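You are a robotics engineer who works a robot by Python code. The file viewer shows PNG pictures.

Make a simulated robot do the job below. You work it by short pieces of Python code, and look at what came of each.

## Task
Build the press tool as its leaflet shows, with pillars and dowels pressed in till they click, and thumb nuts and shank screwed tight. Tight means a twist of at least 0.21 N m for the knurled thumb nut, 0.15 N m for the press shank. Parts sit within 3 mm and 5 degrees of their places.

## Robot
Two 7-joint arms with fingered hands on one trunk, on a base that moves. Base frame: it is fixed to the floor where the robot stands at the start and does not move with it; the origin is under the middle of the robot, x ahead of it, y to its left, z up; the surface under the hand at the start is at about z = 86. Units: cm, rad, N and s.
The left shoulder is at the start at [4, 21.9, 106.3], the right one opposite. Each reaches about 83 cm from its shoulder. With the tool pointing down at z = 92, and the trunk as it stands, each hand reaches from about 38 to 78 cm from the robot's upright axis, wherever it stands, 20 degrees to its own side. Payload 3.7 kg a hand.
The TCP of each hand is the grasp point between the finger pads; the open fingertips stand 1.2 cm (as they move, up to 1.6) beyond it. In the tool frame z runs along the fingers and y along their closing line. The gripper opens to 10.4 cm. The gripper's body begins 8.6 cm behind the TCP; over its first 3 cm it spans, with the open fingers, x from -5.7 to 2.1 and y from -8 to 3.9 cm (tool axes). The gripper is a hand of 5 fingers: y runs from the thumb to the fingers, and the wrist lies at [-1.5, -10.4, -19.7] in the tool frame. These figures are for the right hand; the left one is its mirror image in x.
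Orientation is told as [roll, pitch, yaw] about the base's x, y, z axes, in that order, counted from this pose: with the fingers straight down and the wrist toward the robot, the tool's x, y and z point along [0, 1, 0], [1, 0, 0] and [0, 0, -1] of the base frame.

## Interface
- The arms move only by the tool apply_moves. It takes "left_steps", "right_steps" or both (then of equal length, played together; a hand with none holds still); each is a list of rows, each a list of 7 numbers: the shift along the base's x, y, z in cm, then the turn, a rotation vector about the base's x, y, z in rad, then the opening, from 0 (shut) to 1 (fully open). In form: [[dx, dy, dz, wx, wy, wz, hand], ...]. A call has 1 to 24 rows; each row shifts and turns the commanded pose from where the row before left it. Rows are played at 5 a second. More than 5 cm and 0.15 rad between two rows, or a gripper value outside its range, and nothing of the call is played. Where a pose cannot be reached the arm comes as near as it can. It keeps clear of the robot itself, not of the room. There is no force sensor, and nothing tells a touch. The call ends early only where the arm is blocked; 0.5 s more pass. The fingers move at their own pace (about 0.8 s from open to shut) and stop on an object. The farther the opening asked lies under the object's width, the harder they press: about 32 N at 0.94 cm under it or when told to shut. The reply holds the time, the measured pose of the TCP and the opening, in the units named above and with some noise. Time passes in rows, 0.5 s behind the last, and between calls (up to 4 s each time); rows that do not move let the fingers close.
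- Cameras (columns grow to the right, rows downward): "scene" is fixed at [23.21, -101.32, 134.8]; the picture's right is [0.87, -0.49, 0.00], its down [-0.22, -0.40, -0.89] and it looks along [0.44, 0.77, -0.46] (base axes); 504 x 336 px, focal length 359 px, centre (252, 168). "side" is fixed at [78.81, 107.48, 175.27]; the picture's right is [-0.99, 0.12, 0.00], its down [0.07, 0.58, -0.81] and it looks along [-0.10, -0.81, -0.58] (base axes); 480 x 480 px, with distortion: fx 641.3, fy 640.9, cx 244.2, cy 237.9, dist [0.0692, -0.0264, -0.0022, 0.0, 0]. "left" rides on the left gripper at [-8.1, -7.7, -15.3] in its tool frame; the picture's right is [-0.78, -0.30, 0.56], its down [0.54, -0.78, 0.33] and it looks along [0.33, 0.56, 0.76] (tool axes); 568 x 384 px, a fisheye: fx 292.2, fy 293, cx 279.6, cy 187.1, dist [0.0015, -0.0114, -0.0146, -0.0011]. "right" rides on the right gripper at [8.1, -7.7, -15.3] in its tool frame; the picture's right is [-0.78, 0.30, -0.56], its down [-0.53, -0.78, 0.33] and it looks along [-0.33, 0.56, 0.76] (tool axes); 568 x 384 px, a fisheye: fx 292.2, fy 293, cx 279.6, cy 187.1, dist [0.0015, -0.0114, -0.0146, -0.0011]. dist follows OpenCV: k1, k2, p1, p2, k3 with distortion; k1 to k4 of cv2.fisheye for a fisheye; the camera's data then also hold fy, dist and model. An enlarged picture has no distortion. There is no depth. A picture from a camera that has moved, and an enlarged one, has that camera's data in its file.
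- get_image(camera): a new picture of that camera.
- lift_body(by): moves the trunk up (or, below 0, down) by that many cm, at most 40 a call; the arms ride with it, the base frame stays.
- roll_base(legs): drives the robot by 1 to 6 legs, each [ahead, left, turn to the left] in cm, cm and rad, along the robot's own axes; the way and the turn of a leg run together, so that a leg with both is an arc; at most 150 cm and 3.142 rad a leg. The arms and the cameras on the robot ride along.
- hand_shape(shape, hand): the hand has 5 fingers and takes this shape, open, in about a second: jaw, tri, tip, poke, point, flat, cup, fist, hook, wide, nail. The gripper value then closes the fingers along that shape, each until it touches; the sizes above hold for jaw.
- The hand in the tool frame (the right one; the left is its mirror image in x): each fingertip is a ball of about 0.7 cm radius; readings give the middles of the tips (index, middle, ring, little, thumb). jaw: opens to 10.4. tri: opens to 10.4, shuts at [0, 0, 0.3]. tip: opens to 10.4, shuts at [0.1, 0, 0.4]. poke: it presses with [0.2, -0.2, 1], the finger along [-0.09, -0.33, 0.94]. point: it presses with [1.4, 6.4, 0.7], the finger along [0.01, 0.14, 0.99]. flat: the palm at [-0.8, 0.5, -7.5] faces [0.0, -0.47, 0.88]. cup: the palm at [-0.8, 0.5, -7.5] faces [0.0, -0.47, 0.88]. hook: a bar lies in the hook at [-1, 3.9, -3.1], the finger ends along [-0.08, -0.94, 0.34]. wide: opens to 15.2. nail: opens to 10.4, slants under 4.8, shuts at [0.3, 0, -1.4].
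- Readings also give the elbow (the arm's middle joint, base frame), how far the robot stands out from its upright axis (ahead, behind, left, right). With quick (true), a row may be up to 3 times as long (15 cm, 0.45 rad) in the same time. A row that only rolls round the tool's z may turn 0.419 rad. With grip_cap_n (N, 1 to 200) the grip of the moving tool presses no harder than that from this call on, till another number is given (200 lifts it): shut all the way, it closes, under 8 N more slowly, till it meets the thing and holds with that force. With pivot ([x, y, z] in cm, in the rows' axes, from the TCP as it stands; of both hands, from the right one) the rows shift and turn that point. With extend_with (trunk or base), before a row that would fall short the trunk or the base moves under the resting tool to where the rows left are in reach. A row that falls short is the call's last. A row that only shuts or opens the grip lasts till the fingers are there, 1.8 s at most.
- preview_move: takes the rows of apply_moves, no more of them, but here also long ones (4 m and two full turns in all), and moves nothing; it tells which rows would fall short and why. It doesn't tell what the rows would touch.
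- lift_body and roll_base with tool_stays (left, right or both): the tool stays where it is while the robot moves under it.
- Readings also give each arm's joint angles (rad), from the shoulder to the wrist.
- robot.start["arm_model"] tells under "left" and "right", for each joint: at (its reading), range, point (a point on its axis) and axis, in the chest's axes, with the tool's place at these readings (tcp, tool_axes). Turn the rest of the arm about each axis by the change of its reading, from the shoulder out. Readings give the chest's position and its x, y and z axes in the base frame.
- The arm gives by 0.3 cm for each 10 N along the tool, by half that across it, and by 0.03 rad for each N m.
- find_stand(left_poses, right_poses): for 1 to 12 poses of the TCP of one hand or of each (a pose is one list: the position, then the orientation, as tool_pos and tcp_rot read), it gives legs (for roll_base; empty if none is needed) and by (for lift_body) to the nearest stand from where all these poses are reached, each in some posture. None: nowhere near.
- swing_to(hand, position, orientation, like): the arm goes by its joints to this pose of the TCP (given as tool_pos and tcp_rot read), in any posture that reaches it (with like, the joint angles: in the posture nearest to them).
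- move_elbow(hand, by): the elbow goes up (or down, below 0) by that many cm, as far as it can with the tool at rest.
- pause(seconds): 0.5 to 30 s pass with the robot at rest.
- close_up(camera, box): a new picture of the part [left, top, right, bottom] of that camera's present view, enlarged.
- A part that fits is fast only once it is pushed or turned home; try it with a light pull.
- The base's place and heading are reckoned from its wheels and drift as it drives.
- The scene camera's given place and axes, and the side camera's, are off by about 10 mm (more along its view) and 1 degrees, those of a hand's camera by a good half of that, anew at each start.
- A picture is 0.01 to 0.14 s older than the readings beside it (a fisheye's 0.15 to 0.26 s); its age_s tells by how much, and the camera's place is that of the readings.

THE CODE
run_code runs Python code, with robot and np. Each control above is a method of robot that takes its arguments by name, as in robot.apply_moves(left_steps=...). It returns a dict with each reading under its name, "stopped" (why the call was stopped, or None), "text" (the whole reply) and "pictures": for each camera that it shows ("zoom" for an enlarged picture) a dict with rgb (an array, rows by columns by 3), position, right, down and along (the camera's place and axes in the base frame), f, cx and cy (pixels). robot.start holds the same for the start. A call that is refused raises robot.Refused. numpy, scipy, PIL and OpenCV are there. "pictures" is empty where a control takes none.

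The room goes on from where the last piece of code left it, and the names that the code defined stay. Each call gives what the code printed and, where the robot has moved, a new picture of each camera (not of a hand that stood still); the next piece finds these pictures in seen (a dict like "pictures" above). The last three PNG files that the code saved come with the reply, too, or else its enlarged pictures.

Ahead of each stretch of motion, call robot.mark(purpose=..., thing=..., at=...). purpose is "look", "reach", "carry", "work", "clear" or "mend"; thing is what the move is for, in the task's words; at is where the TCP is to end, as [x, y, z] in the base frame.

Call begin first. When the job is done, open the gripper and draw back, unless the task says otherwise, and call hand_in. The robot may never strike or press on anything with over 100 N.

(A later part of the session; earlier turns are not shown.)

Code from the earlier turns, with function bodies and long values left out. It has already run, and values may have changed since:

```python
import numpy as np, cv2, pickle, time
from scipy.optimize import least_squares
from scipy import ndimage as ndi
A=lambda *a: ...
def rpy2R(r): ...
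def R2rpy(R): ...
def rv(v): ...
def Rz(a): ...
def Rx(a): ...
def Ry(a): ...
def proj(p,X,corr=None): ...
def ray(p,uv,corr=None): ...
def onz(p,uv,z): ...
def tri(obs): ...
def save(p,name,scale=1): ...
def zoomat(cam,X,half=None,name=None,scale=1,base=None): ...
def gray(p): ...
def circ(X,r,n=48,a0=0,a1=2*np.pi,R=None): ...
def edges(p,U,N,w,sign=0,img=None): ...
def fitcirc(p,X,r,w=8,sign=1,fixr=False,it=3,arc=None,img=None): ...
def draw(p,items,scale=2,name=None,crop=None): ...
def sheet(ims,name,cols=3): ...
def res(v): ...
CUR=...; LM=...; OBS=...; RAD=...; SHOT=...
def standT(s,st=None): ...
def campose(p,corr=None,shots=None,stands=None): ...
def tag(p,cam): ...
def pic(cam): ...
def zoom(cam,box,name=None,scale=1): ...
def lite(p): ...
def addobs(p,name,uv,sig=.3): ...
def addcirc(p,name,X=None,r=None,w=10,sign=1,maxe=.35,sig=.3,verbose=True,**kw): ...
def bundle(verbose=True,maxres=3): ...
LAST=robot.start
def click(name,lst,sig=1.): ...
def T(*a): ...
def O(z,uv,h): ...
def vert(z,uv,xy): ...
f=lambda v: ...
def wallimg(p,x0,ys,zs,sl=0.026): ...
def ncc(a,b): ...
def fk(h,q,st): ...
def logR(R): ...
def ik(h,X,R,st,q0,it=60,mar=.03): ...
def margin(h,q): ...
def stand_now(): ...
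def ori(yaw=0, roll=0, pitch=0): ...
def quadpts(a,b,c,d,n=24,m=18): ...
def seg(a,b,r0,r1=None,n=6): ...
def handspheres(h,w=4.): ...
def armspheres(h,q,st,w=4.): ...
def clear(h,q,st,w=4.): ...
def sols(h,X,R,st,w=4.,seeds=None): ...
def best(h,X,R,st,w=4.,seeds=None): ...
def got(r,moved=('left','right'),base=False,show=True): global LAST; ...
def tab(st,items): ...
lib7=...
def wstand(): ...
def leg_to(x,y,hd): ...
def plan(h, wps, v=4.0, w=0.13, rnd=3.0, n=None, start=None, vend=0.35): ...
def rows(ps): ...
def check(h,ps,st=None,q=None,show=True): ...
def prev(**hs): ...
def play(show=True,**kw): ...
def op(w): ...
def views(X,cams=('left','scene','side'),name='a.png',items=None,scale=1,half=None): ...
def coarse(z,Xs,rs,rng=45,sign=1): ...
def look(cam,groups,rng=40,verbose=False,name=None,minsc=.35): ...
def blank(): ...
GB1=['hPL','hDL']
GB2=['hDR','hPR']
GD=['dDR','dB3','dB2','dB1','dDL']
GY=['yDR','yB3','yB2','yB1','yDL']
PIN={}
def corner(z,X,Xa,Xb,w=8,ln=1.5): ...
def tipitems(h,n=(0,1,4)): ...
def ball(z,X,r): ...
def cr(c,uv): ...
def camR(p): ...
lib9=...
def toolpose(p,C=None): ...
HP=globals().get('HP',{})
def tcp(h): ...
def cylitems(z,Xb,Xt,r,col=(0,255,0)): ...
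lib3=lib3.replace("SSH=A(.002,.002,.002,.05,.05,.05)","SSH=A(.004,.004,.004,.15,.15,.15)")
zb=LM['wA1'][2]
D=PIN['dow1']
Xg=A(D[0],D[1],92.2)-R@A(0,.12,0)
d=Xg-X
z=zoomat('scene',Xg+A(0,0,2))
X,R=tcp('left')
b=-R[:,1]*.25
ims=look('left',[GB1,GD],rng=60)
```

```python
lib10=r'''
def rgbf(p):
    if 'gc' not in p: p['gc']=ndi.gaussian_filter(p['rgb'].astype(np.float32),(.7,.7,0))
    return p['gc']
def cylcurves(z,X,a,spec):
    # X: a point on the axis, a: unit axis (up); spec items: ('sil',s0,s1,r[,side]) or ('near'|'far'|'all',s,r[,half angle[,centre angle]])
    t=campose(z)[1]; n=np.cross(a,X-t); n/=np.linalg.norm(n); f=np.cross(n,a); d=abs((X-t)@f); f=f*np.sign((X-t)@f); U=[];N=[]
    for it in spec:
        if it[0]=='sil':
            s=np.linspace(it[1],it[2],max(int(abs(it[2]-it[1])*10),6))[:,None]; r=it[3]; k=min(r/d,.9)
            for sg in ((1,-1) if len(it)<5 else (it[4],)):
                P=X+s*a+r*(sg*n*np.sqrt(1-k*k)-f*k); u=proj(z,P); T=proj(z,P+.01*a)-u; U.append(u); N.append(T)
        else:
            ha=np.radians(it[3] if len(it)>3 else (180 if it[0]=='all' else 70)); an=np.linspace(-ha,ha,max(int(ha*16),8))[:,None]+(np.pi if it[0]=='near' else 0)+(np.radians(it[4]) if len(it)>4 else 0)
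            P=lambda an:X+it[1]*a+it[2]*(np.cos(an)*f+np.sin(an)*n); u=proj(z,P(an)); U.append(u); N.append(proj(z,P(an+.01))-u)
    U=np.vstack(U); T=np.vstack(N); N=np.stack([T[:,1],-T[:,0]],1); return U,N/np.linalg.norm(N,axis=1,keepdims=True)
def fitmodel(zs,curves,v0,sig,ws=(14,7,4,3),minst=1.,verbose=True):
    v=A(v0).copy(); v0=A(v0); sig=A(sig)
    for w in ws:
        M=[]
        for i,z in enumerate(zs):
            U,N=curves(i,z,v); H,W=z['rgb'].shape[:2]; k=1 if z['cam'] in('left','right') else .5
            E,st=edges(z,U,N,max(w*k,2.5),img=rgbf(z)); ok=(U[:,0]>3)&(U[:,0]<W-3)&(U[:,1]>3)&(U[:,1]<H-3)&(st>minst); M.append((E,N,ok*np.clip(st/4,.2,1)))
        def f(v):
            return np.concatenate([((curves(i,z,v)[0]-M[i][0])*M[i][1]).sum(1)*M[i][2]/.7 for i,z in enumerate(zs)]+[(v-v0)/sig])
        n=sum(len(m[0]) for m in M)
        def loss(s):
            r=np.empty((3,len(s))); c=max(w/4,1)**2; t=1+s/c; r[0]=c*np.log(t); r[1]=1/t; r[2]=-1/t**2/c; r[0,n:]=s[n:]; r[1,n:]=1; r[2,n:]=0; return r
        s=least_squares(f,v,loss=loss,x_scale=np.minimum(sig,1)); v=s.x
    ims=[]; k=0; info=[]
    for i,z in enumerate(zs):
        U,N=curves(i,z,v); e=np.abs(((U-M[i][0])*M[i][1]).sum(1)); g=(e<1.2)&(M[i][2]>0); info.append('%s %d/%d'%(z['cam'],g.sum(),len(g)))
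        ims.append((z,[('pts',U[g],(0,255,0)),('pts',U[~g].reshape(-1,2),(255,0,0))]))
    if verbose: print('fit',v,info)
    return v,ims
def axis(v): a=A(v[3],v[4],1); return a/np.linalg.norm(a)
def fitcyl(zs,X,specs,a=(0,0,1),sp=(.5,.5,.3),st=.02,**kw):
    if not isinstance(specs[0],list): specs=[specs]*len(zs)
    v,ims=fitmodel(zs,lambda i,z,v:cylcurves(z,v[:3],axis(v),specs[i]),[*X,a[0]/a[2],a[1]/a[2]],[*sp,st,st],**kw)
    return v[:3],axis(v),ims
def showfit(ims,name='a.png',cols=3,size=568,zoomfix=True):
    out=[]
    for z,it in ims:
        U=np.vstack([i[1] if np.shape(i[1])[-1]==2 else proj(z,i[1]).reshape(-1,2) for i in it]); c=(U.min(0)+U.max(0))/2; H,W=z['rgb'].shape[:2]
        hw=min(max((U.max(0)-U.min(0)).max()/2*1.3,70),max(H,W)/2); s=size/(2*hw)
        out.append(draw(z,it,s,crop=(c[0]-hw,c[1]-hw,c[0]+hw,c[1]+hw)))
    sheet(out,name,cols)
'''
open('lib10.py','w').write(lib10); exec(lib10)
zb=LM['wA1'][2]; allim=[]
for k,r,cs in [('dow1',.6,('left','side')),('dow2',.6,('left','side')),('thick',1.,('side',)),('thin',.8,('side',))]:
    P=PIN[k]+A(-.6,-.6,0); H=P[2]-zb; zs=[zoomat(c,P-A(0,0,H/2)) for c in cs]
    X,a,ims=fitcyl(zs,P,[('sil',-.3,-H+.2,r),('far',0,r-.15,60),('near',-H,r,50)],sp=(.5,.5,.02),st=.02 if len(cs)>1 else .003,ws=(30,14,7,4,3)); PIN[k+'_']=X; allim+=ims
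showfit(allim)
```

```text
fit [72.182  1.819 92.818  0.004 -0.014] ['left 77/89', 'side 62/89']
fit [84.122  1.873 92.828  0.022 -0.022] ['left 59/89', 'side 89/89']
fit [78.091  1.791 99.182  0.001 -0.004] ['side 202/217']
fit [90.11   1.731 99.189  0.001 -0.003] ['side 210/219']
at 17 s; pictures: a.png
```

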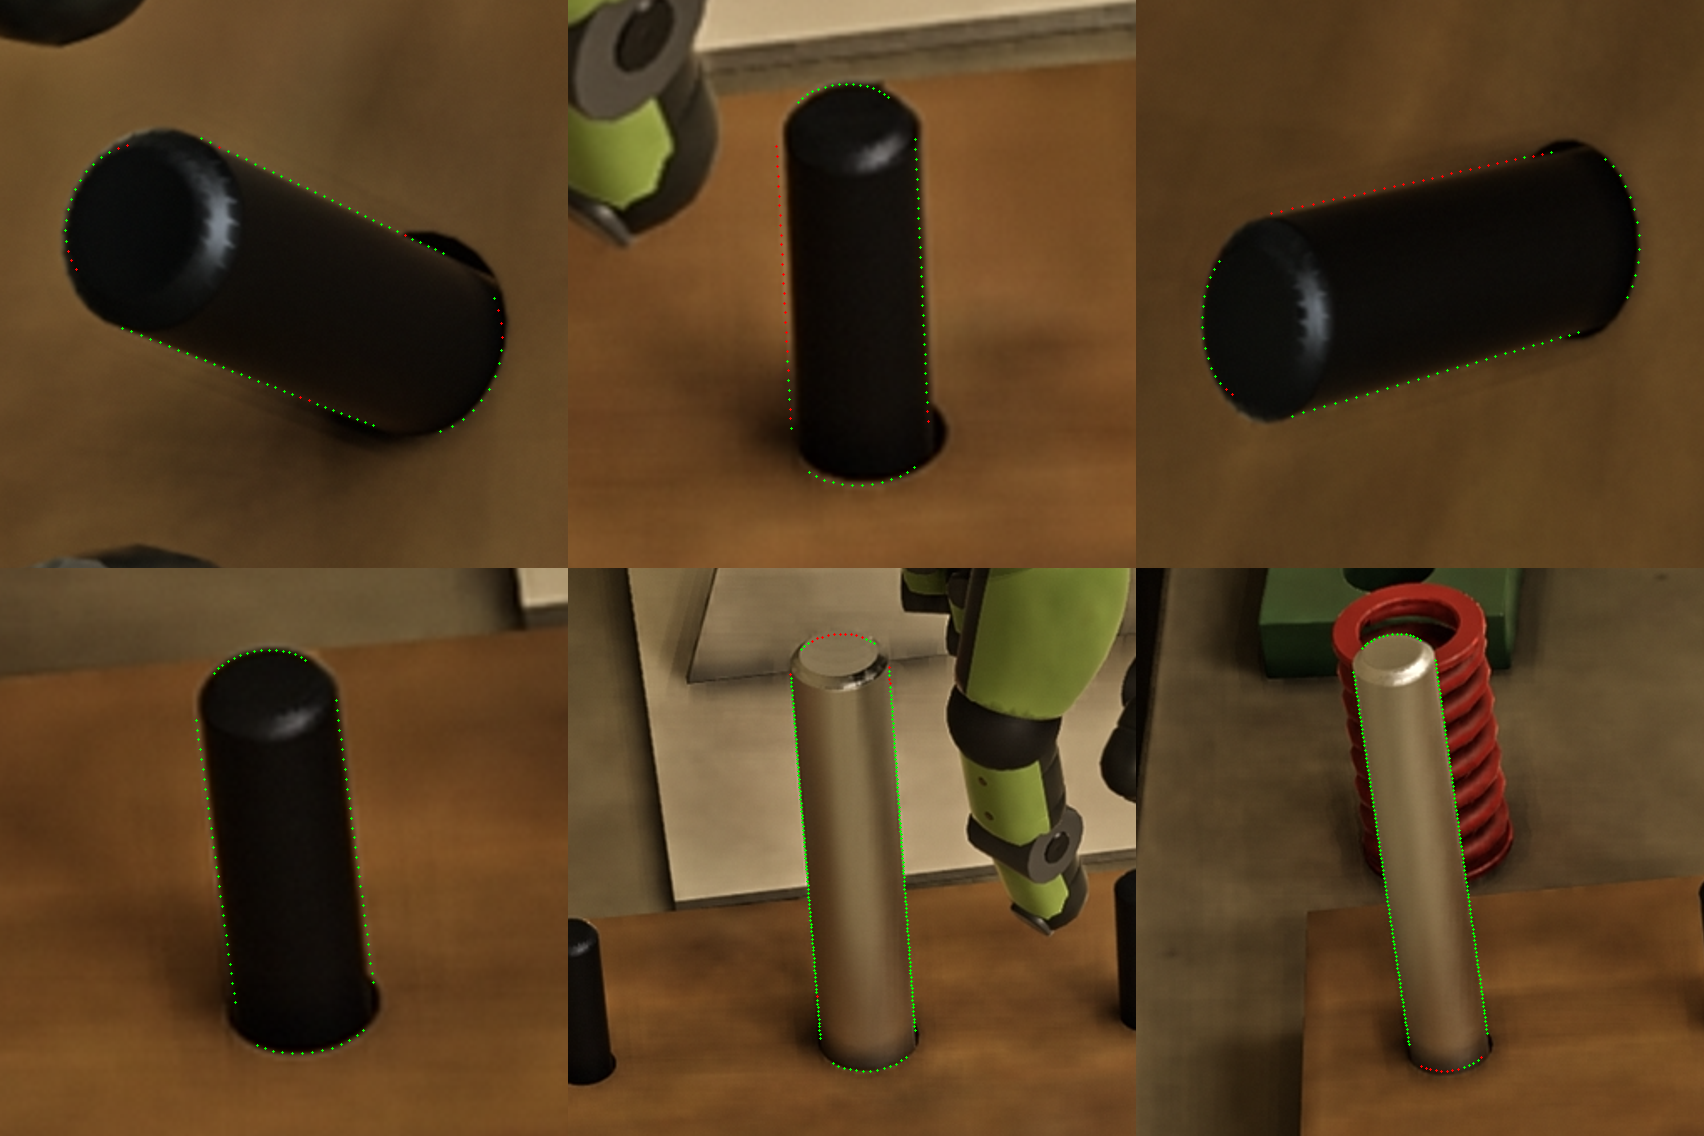

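```python
for k in ['dow1','dow2','thick','thin']: PIN[k]=PIN.pop(k+'_')
D=PIN['dow1']; Rg=ori(-128); Xg=A(D[0],D[1],92.1)-Rg@A(0,.12,0)
robot.mark(purpose='reach',thing='dowel',at=list(map(float,Xg)))
ps=plan('left',[(Xg+A(0,0,2),Rg,op(2.8)),(Xg,None,None,2.)],rnd=1)
play(left=ps)
ims=look('left',[GB1,GD],rng=60); sd=bundle(verbose=False); X,R=tcp('left'); print(X,X-Xg,logR(R@Rg.T))
z=zoomat('left',D-A(0,0,1.5)); P,a,ims=fitcyl([z],D,[('sil',-.3,-3.3,.59),('far',0,.44,60),('near',-3.6,.59,50)],sp=(.5,.5,.02),st=.003); print('dowel in tool',(P-X)@R); showfit(ims)
```

```text
t 18.4 stopped None chest [18.85, -0.68, 122.2]
  left [72.19, 2.32, 92.13] [0.0, 0.001, -2.226] w 2.75 q [1.18, 1.566, -1.515, 1.695, 2.215, -1.124, -1.541] elb [62.03, 31.3, 121.84]
  ! ["left joints allow a turn about the tool's z of: [2.094, -0.873]"]
left score 0.99 hPL(0.59,1.44) hDL(0.59,1.55)
left score 0.90 dDR(0.44,1.11) dB3(0.44,1.01) dB2(0.44,0.91) dB1(0.43,0.83) dDL(0.43,0.74)
[72.227  1.787 92.426] [-0.029 -0.126  0.326] [-0.001  0.002  0.001]
fit [72.109  1.901 92.816  0.002  0.001] ['left 66/89']
dowel in tool [-0.163 -0.017 -0.389]
at 18 s; pictures: scene, left, side, a.png
```

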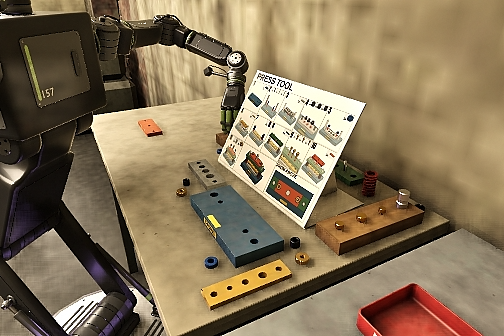

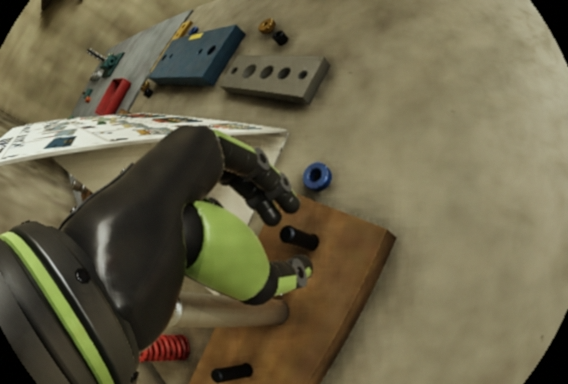

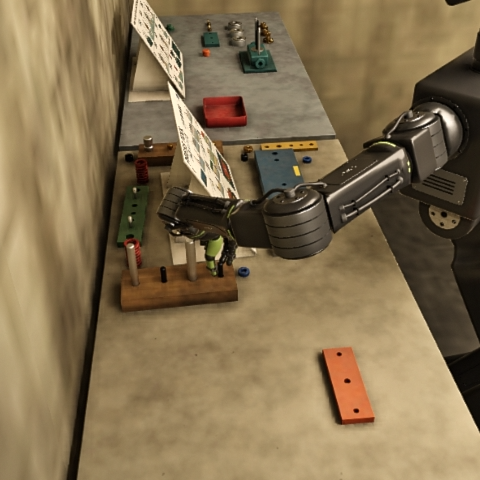

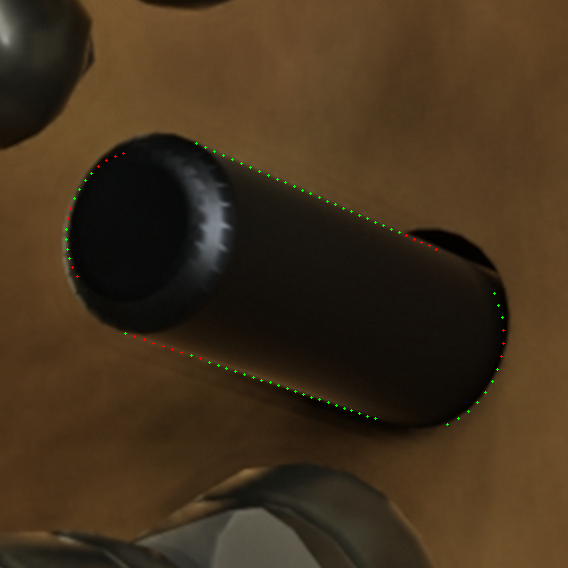

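```python
bad=CUR['left']; print(HP[bad]['position'],pic('left')['position'])
OBS[:]=[o for o in OBS if o[0].get('shot') not in(bad,'l5')]; SHOT.pop(bad)
ims=look('left',[GB1,GD],rng=60)
OBS[:]=[o for o in OBS if o[0].get('shot')!=bad]
r=got(robot.pause(seconds=.5)); print(pic('left')['position'])
ims=look('left',[GB1,GD],rng=60); sd=bundle(verbose=False); X,R=tcp('left'); print(X,X-Xg,logR(R@Rg.T),SHOT[CUR['left']])
z=zoomat('left',D-A(0,0,1.5)); P,a,ims=fitcyl([z],D,[('sil',-.3,-3.3,.59),('far',0,.44,60),('near',-3.6,.59,50)],sp=(.5,.5,.02),st=.003); print('dowel in tool',(P-X)@R)
```

```text
[ 70.37  13.4  107.33] [ 70.37  13.4  107.33]
left score 0.99 hPL(0.50,1.22) hDL(0.50,1.31)
left score 0.90 dDR(0.38,0.94) dB3(0.38,0.87) dB2(0.37,0.78) dB1(0.37,0.71) dDL(0.37,0.63)
t 18.9 stopped None chest [18.84, -0.69, 122.2]
  left [72.19, 2.33, 92.16] [0.0, 0.001, -2.226] w 2.75 q [1.18, 1.566, -1.515, 1.695, 2.215, -1.124, -1.539] elb [62.03, 31.3, 121.84]
  right [16.34, -47.79, 133.49] [0.0, 0.0, -0.821] w 10.36 q [2.231, 1.236, -1.114, 1.915, 1.747, -2.011, 0.719] elb [-9.87, -45.28, 130.3]
[ 70.36  13.4  107.35]
left score 0.99 hPL(0.13,0.04) hDL(0.13,0.04)
left score 0.90 dDR(0.11,0.02) dB3(0.11,0.02) dB2(0.10,0.02) dB1(0.10,0.02) dDL(0.09,0.02)
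[72.186  1.885 92.117] [-0.07  -0.028  0.017] [-0.     0.001 -0.001] [-0.     0.002 -0.001 -0.101 -0.053  0.065]
fit [72.176  1.845 92.858 -0.001 -0.006] ['left 66/89']
dowel in tool [ 0.017  0.039 -0.74 ]
at 19 s; pictures: scene, side, 276_zoom.png, 277_zoom.png, 280_zoom.png
```

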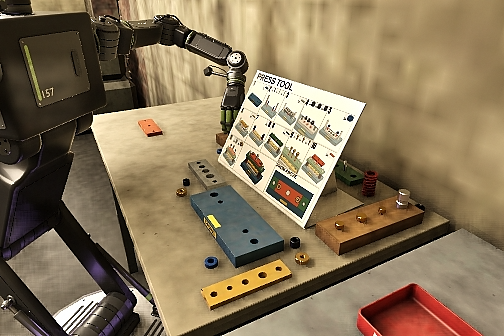

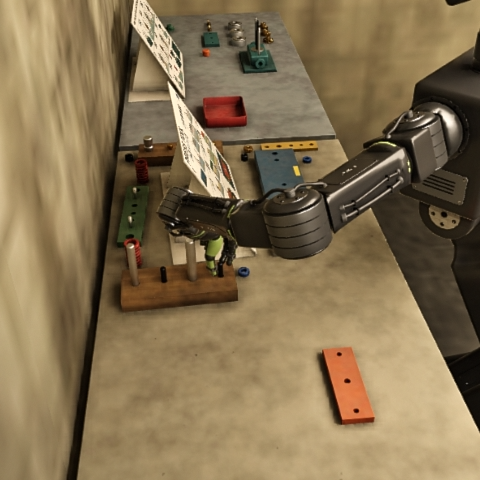

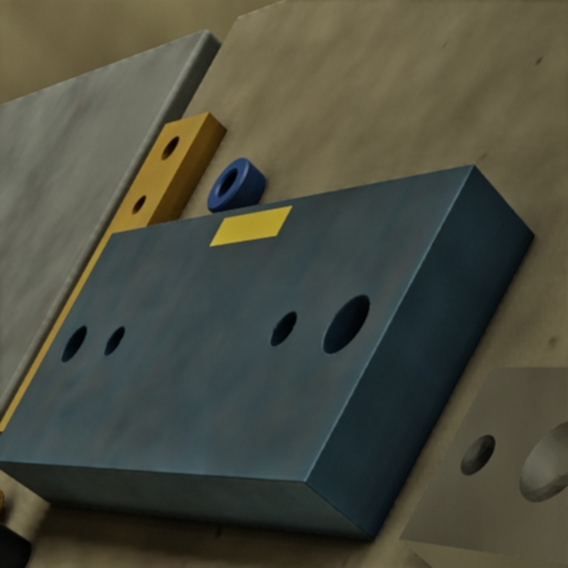

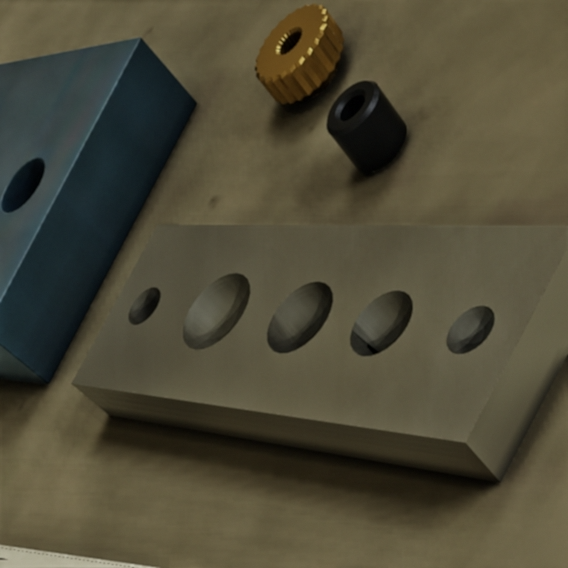

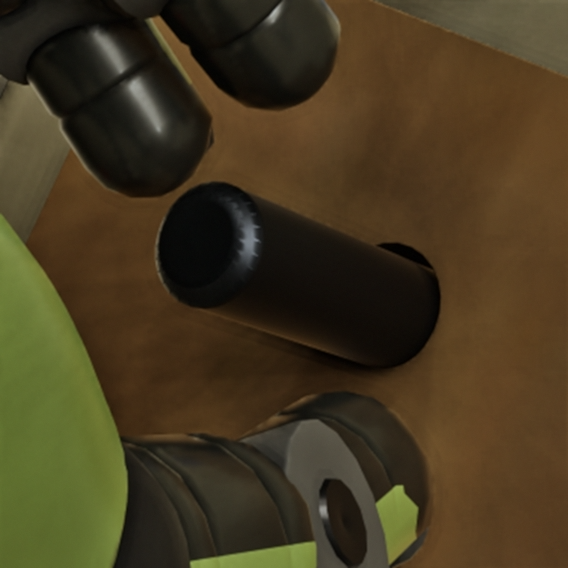

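```python
lib7=lib7.replace("def play(show=True,**kw):","def play(show=True,hold=2,**kw):").replace("n=max(map(len,R.values()))\n    for h in R: R[h]=R[h]+","n=max(map(len,R.values()))+hold\n    for h in R: R[h]=R[h]+")
open('lib7.py','w').write(lib7); exec(lib7); exec(lib9)
play(left=[[0,0,0,0,0,0,0.]],grip_cap_n=6,hold=3); print(LAST['left_fingertips'])
ims=[]
z=zoomat('left',Xg); ims.append(draw(z,cylitems(z,A(D[0],D[1],zb),D,.6),1.5))
z=zoomat('side',Xg); ims.append(draw(z,cylitems(z,A(D[0],D[1],zb),D,.6),3.5,crop=(120,100,360,340)))
sheet(ims,'a.png',2)
```

```text
t 20.7 stopped None chest [18.84, -0.69, 122.2]
  left [72.2, 2.32, 92.15] [0.0, 0.001, -2.226] w 0.37 q [1.18, 1.566, -1.515, 1.695, 2.215, -1.124, -1.541] elb [62.03, 31.3, 121.84]
  ! ["left joints allow a turn about the tool's z of: [2.094, -0.873]"]
[[-0.99, 0.72, 0.38], [0.95, 0.79, 0.42], [2.51, -0.7, -6.17], [3.61, -0.84, -6.7], [-0.07, -1.08, 0.29]]
at 21 s; pictures: scene, left, side, a.png
```

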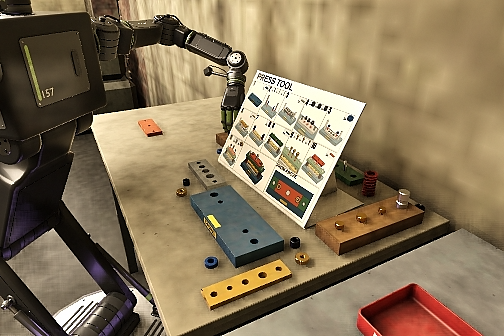

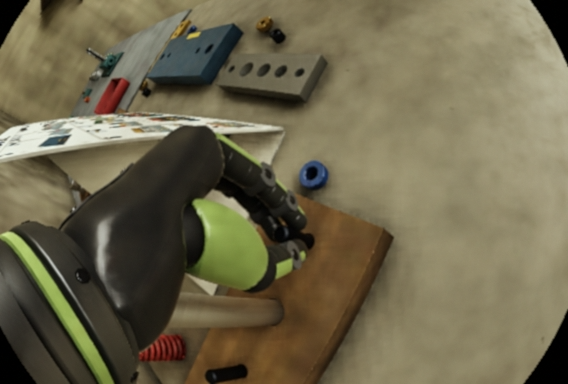

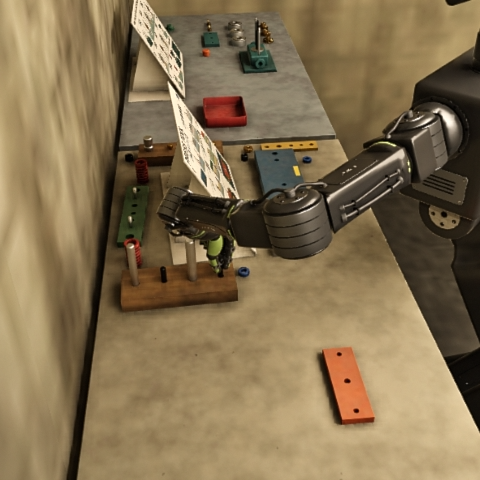

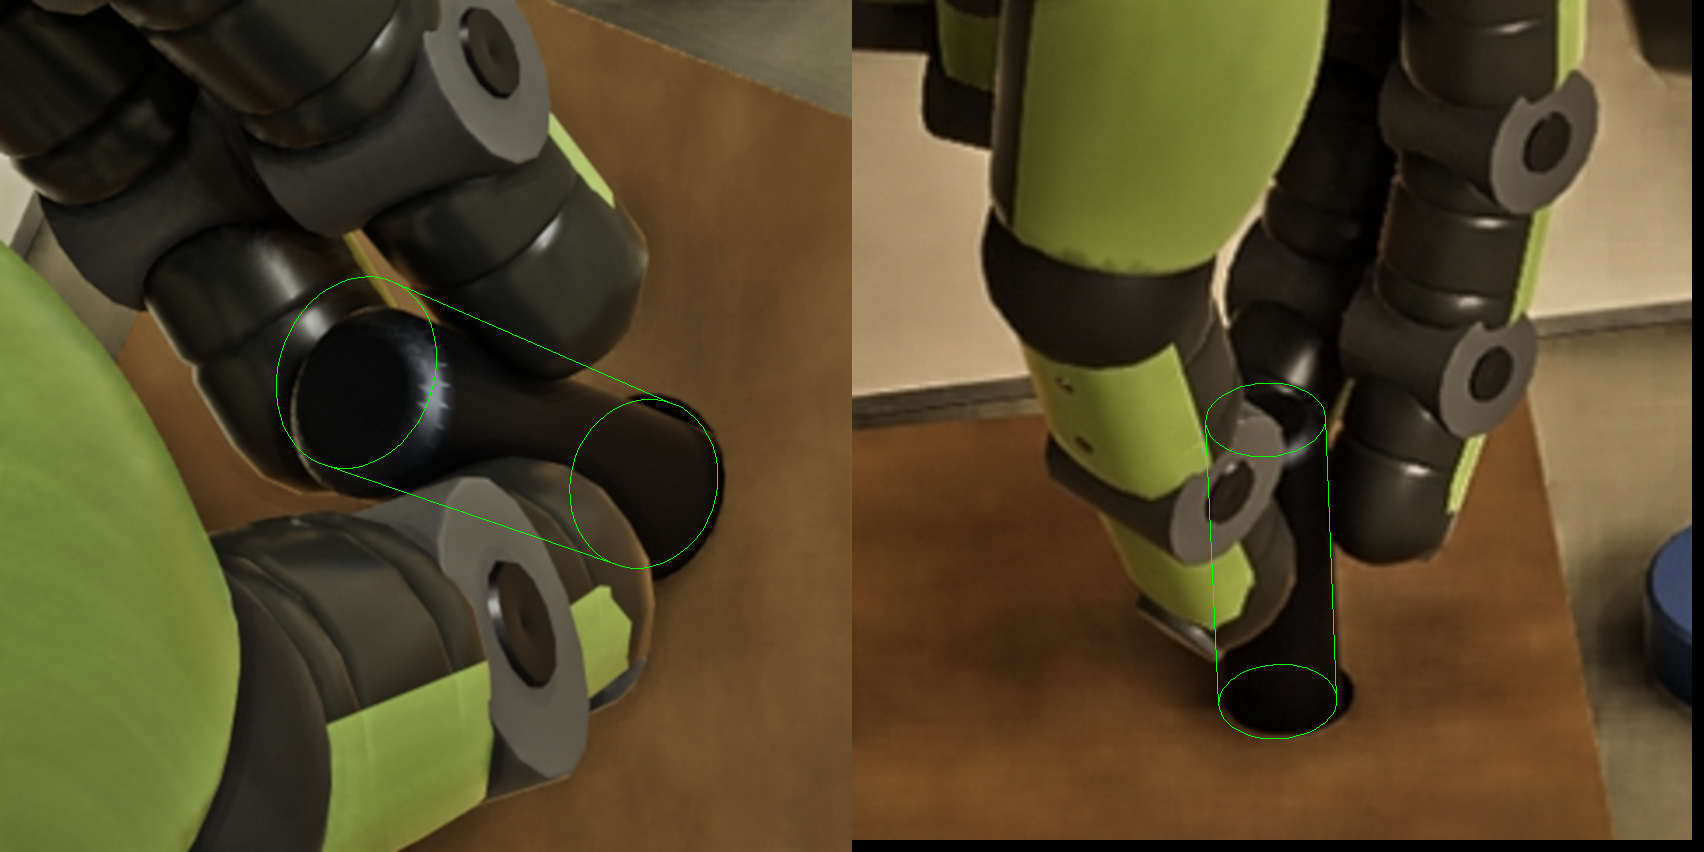

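```python
robot.mark(purpose='carry',thing='dowel',at=[52.0,-34.1,93])
X,R=tcp('left'); ps=plan('left',[(X+A(0,0,3),None,None,1.2),(X+A(0,0,8),None,None,3)],rnd=0)
play(left=ps); print(LAST['left_fingertips']); X,R=tcp('left'); print(X)
Z=views(X-A(0,0,1.5),scale=1.3)
```

```text
t 22.6 stopped None chest [18.85, -0.68, 122.2]
  left [72.23, 2.56, 100.29] [0.0, 0.001, -2.226] w 0.37 q [1.278, 1.625, -1.361, 1.752, 2.204, -1.323, -1.386] elb [60.72, 32.55, 122.59]
  ! ["left joints allow a turn about the tool's z of: [2.094, -3.665]"]
[[-0.99, 0.72, 0.38], [0.88, 0.79, 0.34], [2.46, -0.59, -6.34], [3.66, -0.73, -6.93], [-0.07, -1.08, 0.29]]
[ 72.184   2.015 100.232]
at 23 s; pictures: scene, left, side
```

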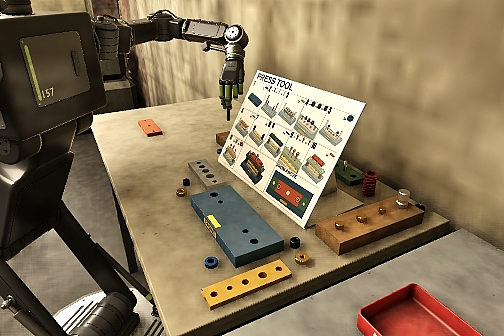

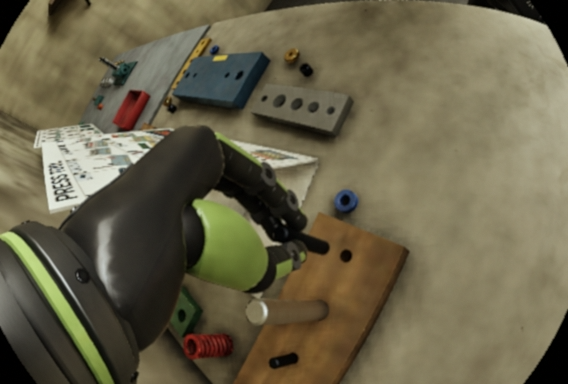

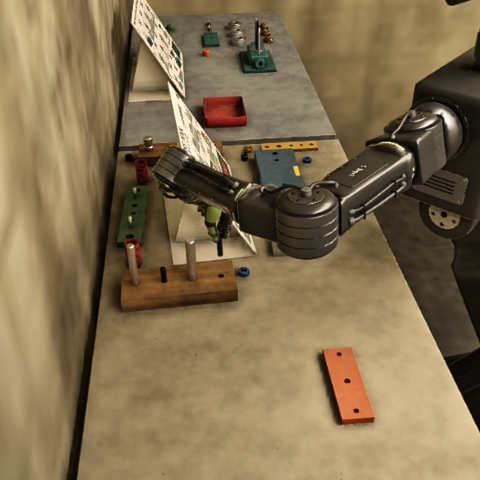

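```python
ims=look('left',[GB1,GD],rng=60)
z=zoomat('left',A(72.1,1.85,zb)); LM['rk1']=A(72.1,1.8,zb); RAD['rk1']=.7
d,sc=coarse(z,[LM['rk1']],[.7],40); print(addcirc(z,'rk1',onz(z,proj(z,LM['rk1'])+d,zb),.7,w=6)); z=zoomat('side',LM['rk1']); print(addcirc(z,'rk1',w=6))
sd=bundle(); X,R=tcp('left'); print(X,SHOT[CUR['left']])
Z=views(X-A(0,0,2),items=[('loop',circ(X-A(0,0,4.8),.6))])
```

```text
left score 0.99 hPL(-0.08,-0.08) hDL(-0.09,-0.10)
left score 0.96 dDR(-0.07,-0.08) dB3(-0.06,-0.07) dB2(-0.05,-0.06) dB1(-0.04,-0.05) dDL(-0.03,-0.04)
left rk1 [72.102  1.717 89.185] d [ 0.002 -0.013  0.   ] r 0.657 e 0.13 
(array([72.102,  1.717, 89.185]), np.float64(0.656928210742707), np.True_)
side rk1 [72.053  1.718 89.185] d [-0.047 -0.082  0.   ] r 0.652 e 0.07 
(array([72.053,  1.718, 89.185]), np.float64(0.6516385231757008), np.True_)
scene [  7.847 -10.824   8.624] [ 0.324  0.434 -0.356] sd [0.873 2.883 1.77 ] [0.353 0.14  0.177]
side [-3.621 -1.017 13.704] [-0.668 -0.052 -0.879] sd [0.58  2.667 2.168] [0.377 0.15  0.19 ]
left [ 1.938 -5.542  0.279] [-0.388  0.281 -0.324] sd [2.276 1.99  2.872] [0.066 0.076 0.116]
right [ 1.216 -3.427  6.85 ] [0.295 0.52  0.356] sd [3.059 2.646 3.099] [0.161 0.168 0.167]
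stand 1 [-0.044 -0.298 -0.007] [0.16  0.162 0.002]
median res 0.2264767879314638 n 145
[ 72.156   2.035 100.154] [-0.     0.     0.002 -0.015  0.013 -0.078]
at 23 s; pictures: a.png
```

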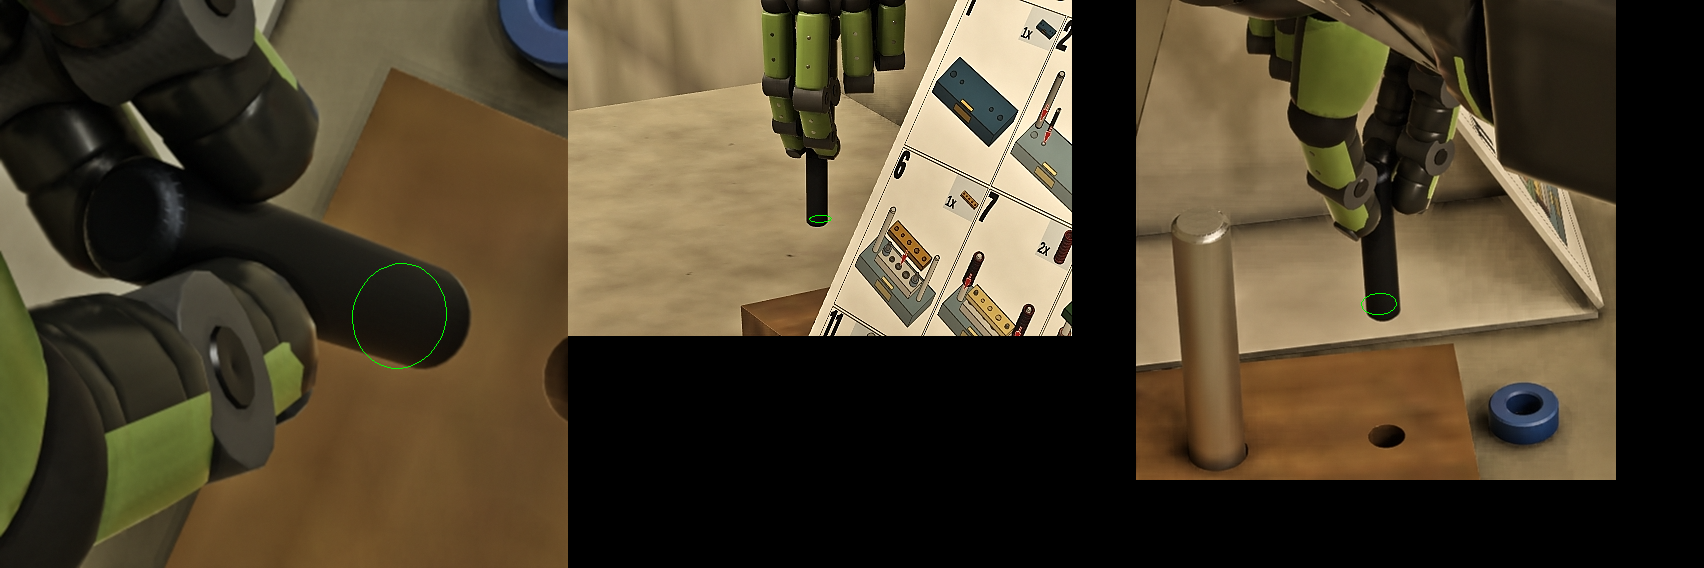

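```python
zs=[Z['left'],Z['scene'],Z['side']]
sp=[('sil',.3,2.2,.585),('near',0,.44,40)]
P,a,ims=fitcyl(zs,X+A(-.1,0,-5.3),[sp+[('far',6.0,.44,50)],[('sil',.3,3.6,.585),('near',0,.44,50)],[('sil',.3,3.6,.585),('near',0,.44,50)]],ws=(20,10,5,3)); showfit(ims)
HELD=dict(p=(P-X)@R,a=a@R); print(HELD)
def place_pose(Xw,yaw,held=None):
    held=held or HELD; R=ori(yaw); aw=R@held['a']; R=rv(np.cross(aw,[0,0,1.]))@R; return A(Xw)-R@held['p'],R
H=LM['hDL']; Xp,Rp=place_pose(H+A(0,0,.7),-60); print(Xp,R2rpy(Rp))
ps=plan('left',[((64,0,103),ori(-115),None),((53,-12,102),ori(-85),None),(Xp+A(0,0,4),Rp,None),(Xp,None,None,2)],rnd=7); check('left',ps); prev(left=ps)
```

```text
fit [72.036  2.306 94.995  0.023 -0.05 ] ['left 58/62', 'scene 79/79', 'side 64/79']
{'p': array([-0.27 , -0.147,  5.159]), 'a': array([ 0.051,  0.026, -0.998])}
[ 51.977 -34.059  94.705] [ 0.051 -0.026 -1.048]
left 16 rows {'leaf': (3.14, 1), 'wall': (14.11, 0), 'chest': (10.47, 7), 'armz': (104.34, 16), '-err': (-1.17, 7), 'jm': (0.0, 7)} q [ 1.139  0.422 -1.362  1.95   0.566 -1.535  1.179] elb [ 64.53   -1.181 110.144]
preview: ['left hand would fall short: row 7, 8 (row 7: joint 4 at its end (1 is at the shoulder); short by 2.7 cm and 0.087 rad; another posture of the arm reaches the last pose; with extend_with the robot looks for a place from which the rows are in reach)']
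at 23 s; pictures: scene, side, a.png
```

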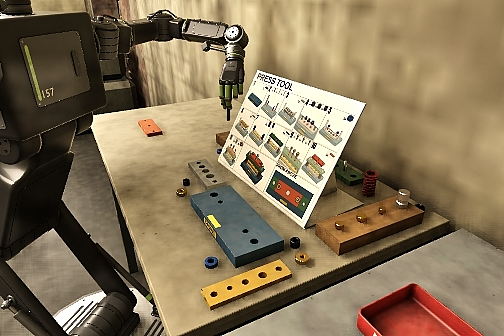

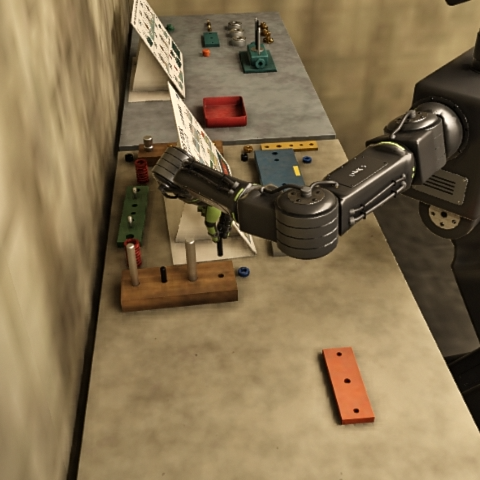

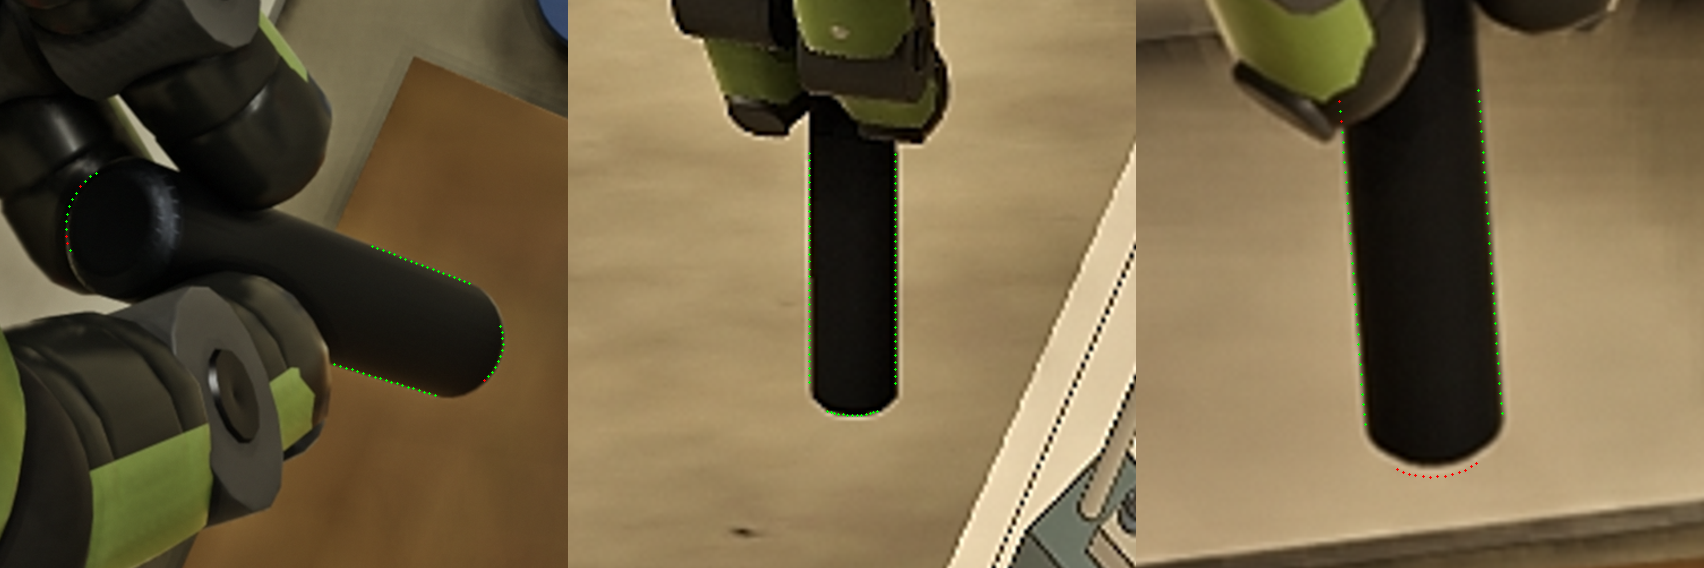

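```python
Xp,Rp=place_pose(H+A(0,0,.7),-70)
ps=plan('left',[((66,-1,103),ori(-120),None),((59.5,-14,102),ori(-103),None),(Xp+A(0,1,4.5),Rp,None),(Xp,None,None,2)],rnd=7); check('left',ps)
if prev(left=ps):
    play(left=ps); print(LAST['left_fingertips'])
    ims=look('left',[GB2,GD,GB1],rng=50); sd=bundle(); X,R=tcp('left'); print(X,X-Xp,SHOT[CUR['left']])
    P0_=X+R@HELD['p']; Z=views(P0_+A(0,0,1),items=[('loop',circ(P0_,.44)),('loop',circ(LM['hDL'],.63),(255,255,0))])
```

```text
left 15 rows {'leaf': (2.85, 2), 'wall': (14.11, 0), 'chest': (11.49, 15), 'armz': (107.75, 15), '-err': (-0.01, 5), 'jm': (0.24, 7)} q [ 1.261  0.492 -1.491  1.958  0.675 -1.33   1.105] elb [ 66.284  -0.106 113.547]
preview: ['every row is in reach']
t 26.7 stopped None chest [18.68, -1.07, 122.39]
  left [52.44, -33.6, 94.79] [0.049, -0.02, -1.219] w 0.41 q [1.292, 0.517, -1.518, 1.97, 0.698, -1.304, 1.114] elb [66.39, 0.66, 114.56]
  ! ["left joints allow a turn about the tool's z of: [3.665, -2.094]"]
[[-0.86, 0.51, 0.34], [0.87, 0.85, 0.43], [2.48, -0.42, -6.51], [3.72, -0.59, -7.07], [-0.02, -1.12, 0.16]]
left score 0.99 hPR(0.29,0.17)
left ['dDR', 'dB3', 'dB2', 'dB1', 'dDL'] out of view
left score 0.85 hPL(0.29,0.04)
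scene [  7.704 -12.303   8.007] [ 0.503  0.384 -0.323] sd [0.867 2.71  1.718] [0.331 0.133 0.175]
side [-3.705 -2.325 12.764] [-0.504 -0.056 -0.929] sd [0.577 2.522 2.069] [0.362 0.149 0.186]
left [ 1.243 -6.357 -1.412] [-0.365  0.264 -0.364] sd [2.208 1.922 2.621] [0.064 0.076 0.114]
right [ 2.412 -3.903  5.715] [0.331 0.482 0.396] sd [2.969 2.631 3.003] [0.159 0.164 0.164]
stand 1 [-0.068 -0.291 -0.007] [0.158 0.155 0.002]
median res 0.2125881329766163 n 147
[ 52.002 -34.18   94.725] [ 0.026 -0.119  0.02 ] [-0.002  0.001 -0.001 -0.202 -0.037  0.075]
at 27 s; pictures: scene, left, side, a.png
```

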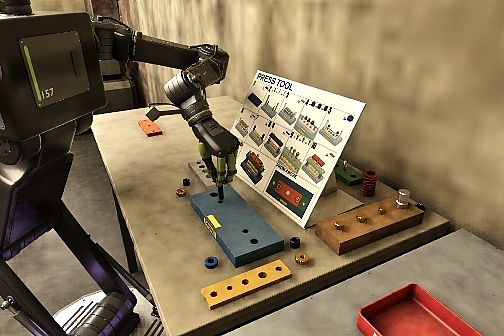

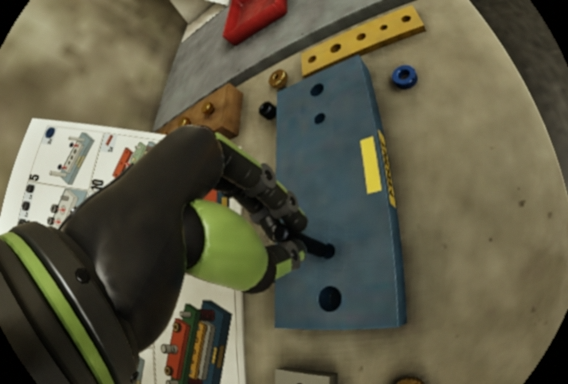

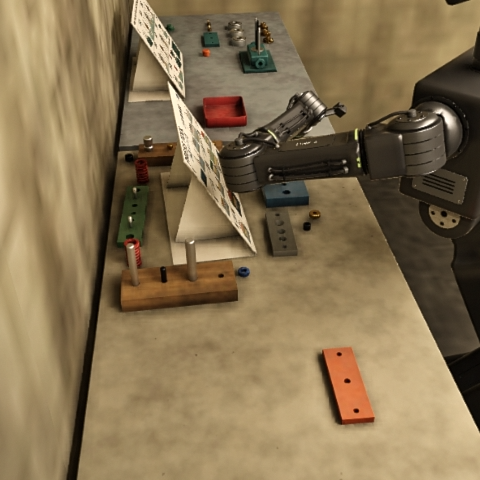

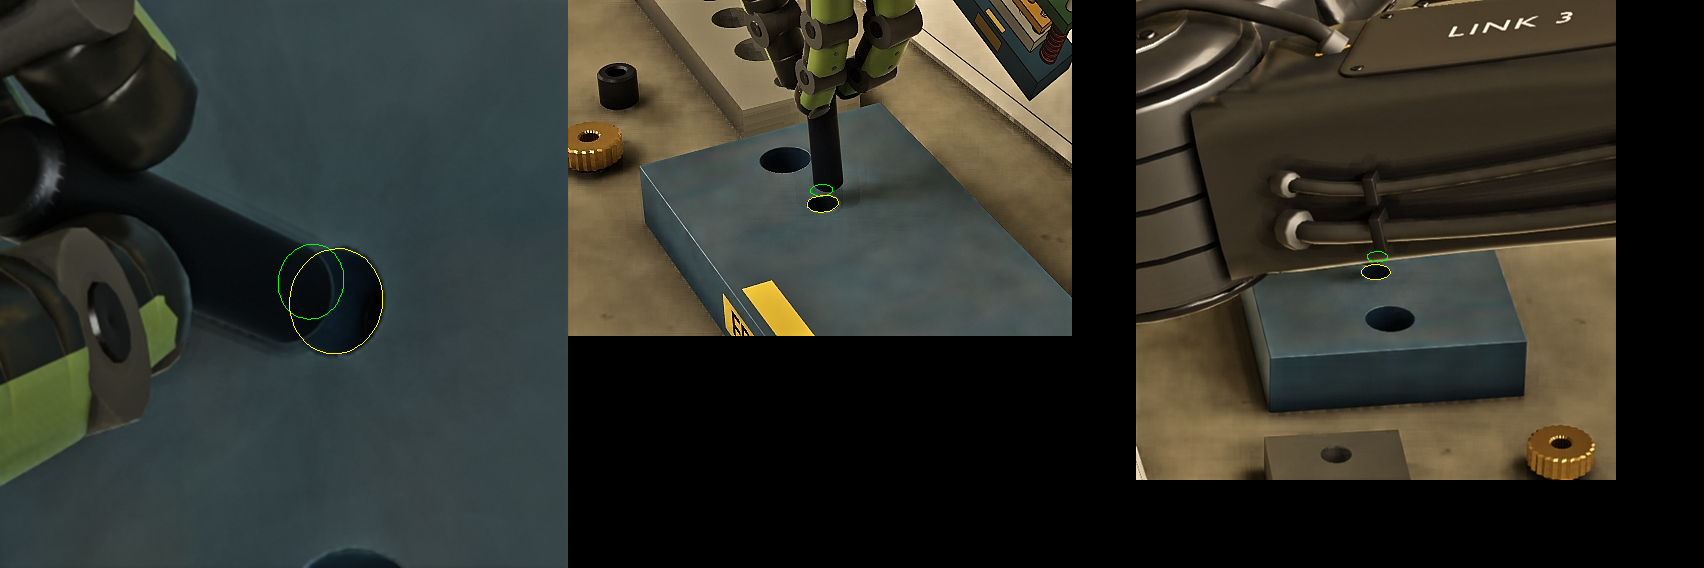

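```python
lib3=lib3.replace("maxe=.35","maxe=.6"); open('lib3.py','w').write(lib3); exec(lib3)
OBS[:]=[o for o in OBS if o[0].get('shot')!=CUR['left']]
ims=look('left',[GB2,['hPL'],GY],rng=50); sd=bundle(verbose=False); X,R=tcp('left'); print(X,SHOT[CUR['left']])
zs=[zoomat('left',X-A(0,0,2.5)),Z['scene']]
P,a,ims=fitcyl(zs,X+R@HELD['p']+A(.2,.1,0),[[('sil',.3,2.4,.585),('near',0,.44,40),('far',6.0,.44,50)],[('sil',.3,3.4,.585),('near',0,.44,50)]],st=.1,ws=(24,12,6,3)); showfit(ims)
print(P-LM['hDL'],a,(P-X)@R,a@R)
```

```text
left score 0.99 hDR(0.00,0.01) hPR(-0.00,0.00)
left score 0.99 hPL(0.00,-0.00)
left score 0.99 yDR(-0.01,-0.02) yB3(-0.01,-0.02) yB2(-0.02,-0.02) yB1(-0.02,-0.02) yDL(-0.02,-0.02)
[ 51.983 -34.189  94.752] [-0.    -0.     0.001 -0.22  -0.047  0.103]
fit [ 52.276 -34.056  89.346  -0.018  -0.047] ['left 58/66', 'scene 66/75']
[ 0.237 -0.013  0.499] [-0.018 -0.047  0.999] [ 0.048 -0.135  5.413] [ 0.018  0.058 -0.998]
at 27 s; pictures: a.png
```

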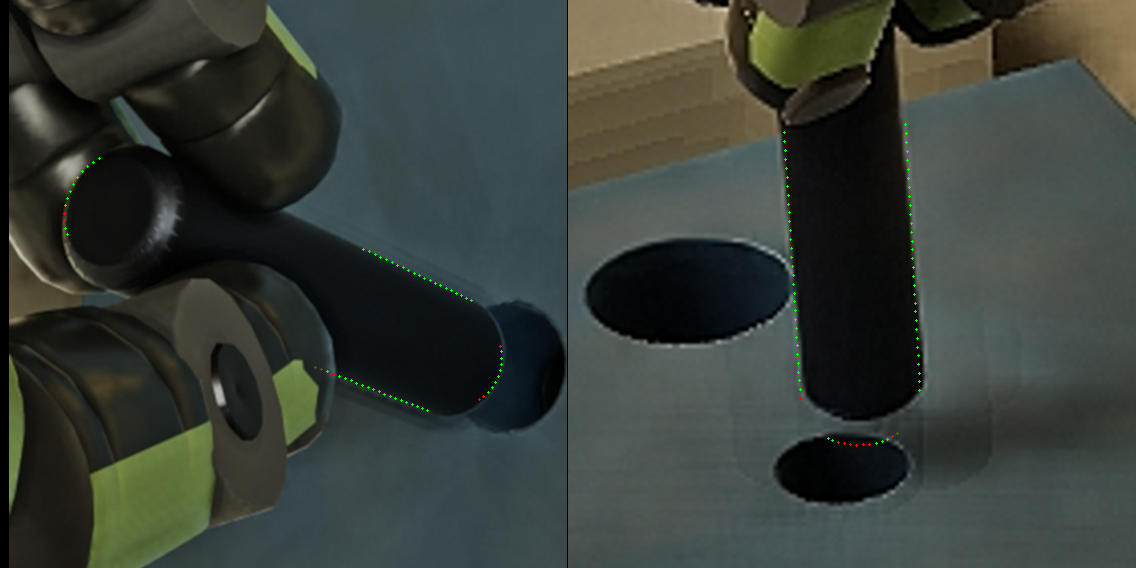

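```python
P,a,ims=fitcyl(zs,P+A(.08,0,.22),[[('sil',.3,2.2,.585),('near',0,.44,40),('far',6.0,.44,50)],[('sil',.3,3.2,.585),('near',0,.44,50)]],a=a,st=.1,ws=(8,5,3)); showfit(ims)
print(P-LM['hDL'],a,(P-X)@R,a@R)
```

```text
fit [ 52.308 -34.087  89.646  -0.036  -0.041] ['left 43/62', 'scene 71/71']
[ 0.269 -0.044  0.799] [-0.036 -0.041  0.999] [ 0.083 -0.089  5.115] [ 0.003  0.046 -0.999]
at 27 s; pictures: a.png
```

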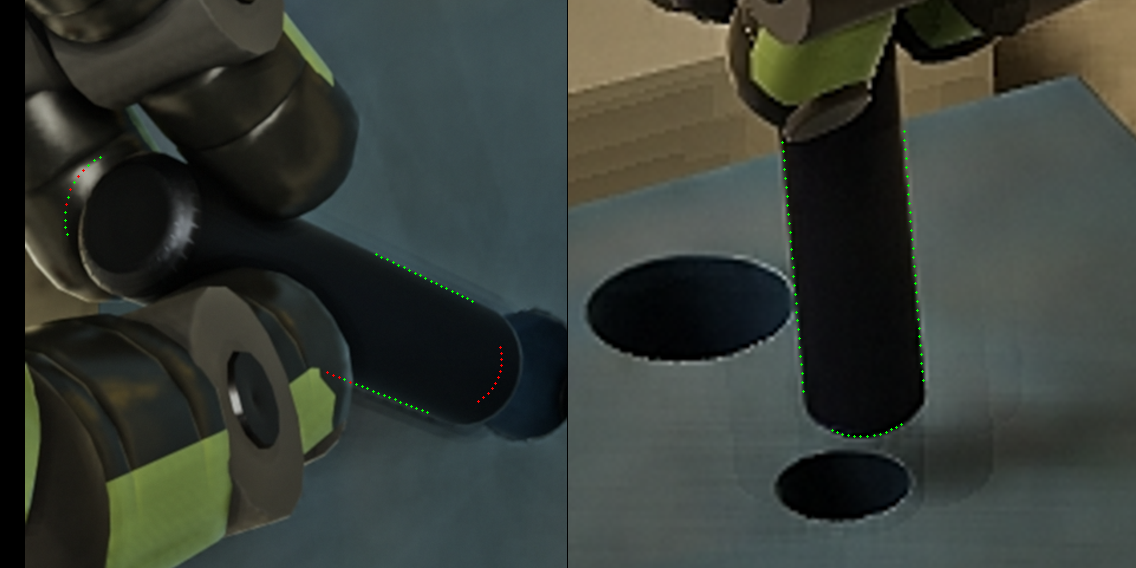

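```python
lib10=lib10.replace("    for it in spec:\n        if it[0]=='sil':","""    steep=abs((X-t)@a)>d
    for it in spec:
        if it[0] in('bot','top'):
            sg=1 if it[0]=='bot' else -1; it=('near' if sg>0 else 'far',)+((it[1]+sg*it[3],it[2]) if steep else (it[1],it[2]-it[3]))+tuple(it[4:])
        if it[0]=='sil':""")
open('lib10.py','w').write(lib10); exec(lib10)
P,a,ims=fitcyl(zs,P,[[('sil',.3,2.2,.585),('bot',0,.585,.14,60),('top',6.0,.585,.14,60)],[('sil',.3,3.2,.585),('bot',0,.585,.14,40)]],a=a,st=.1,ws=(8,5,3)); showfit(ims)
print(P-LM['hDL'],a,(P-X)@R,a@R)
```

```text
fit [ 52.315 -34.096  89.643  -0.041  -0.033] ['left 44/70', 'scene 69/69']
[ 0.277 -0.053  0.795] [-0.041 -0.033  0.999] [ 0.086 -0.078  5.12 ] [ 0.001  0.037 -0.999]
at 27 s; pictures: a.png
```

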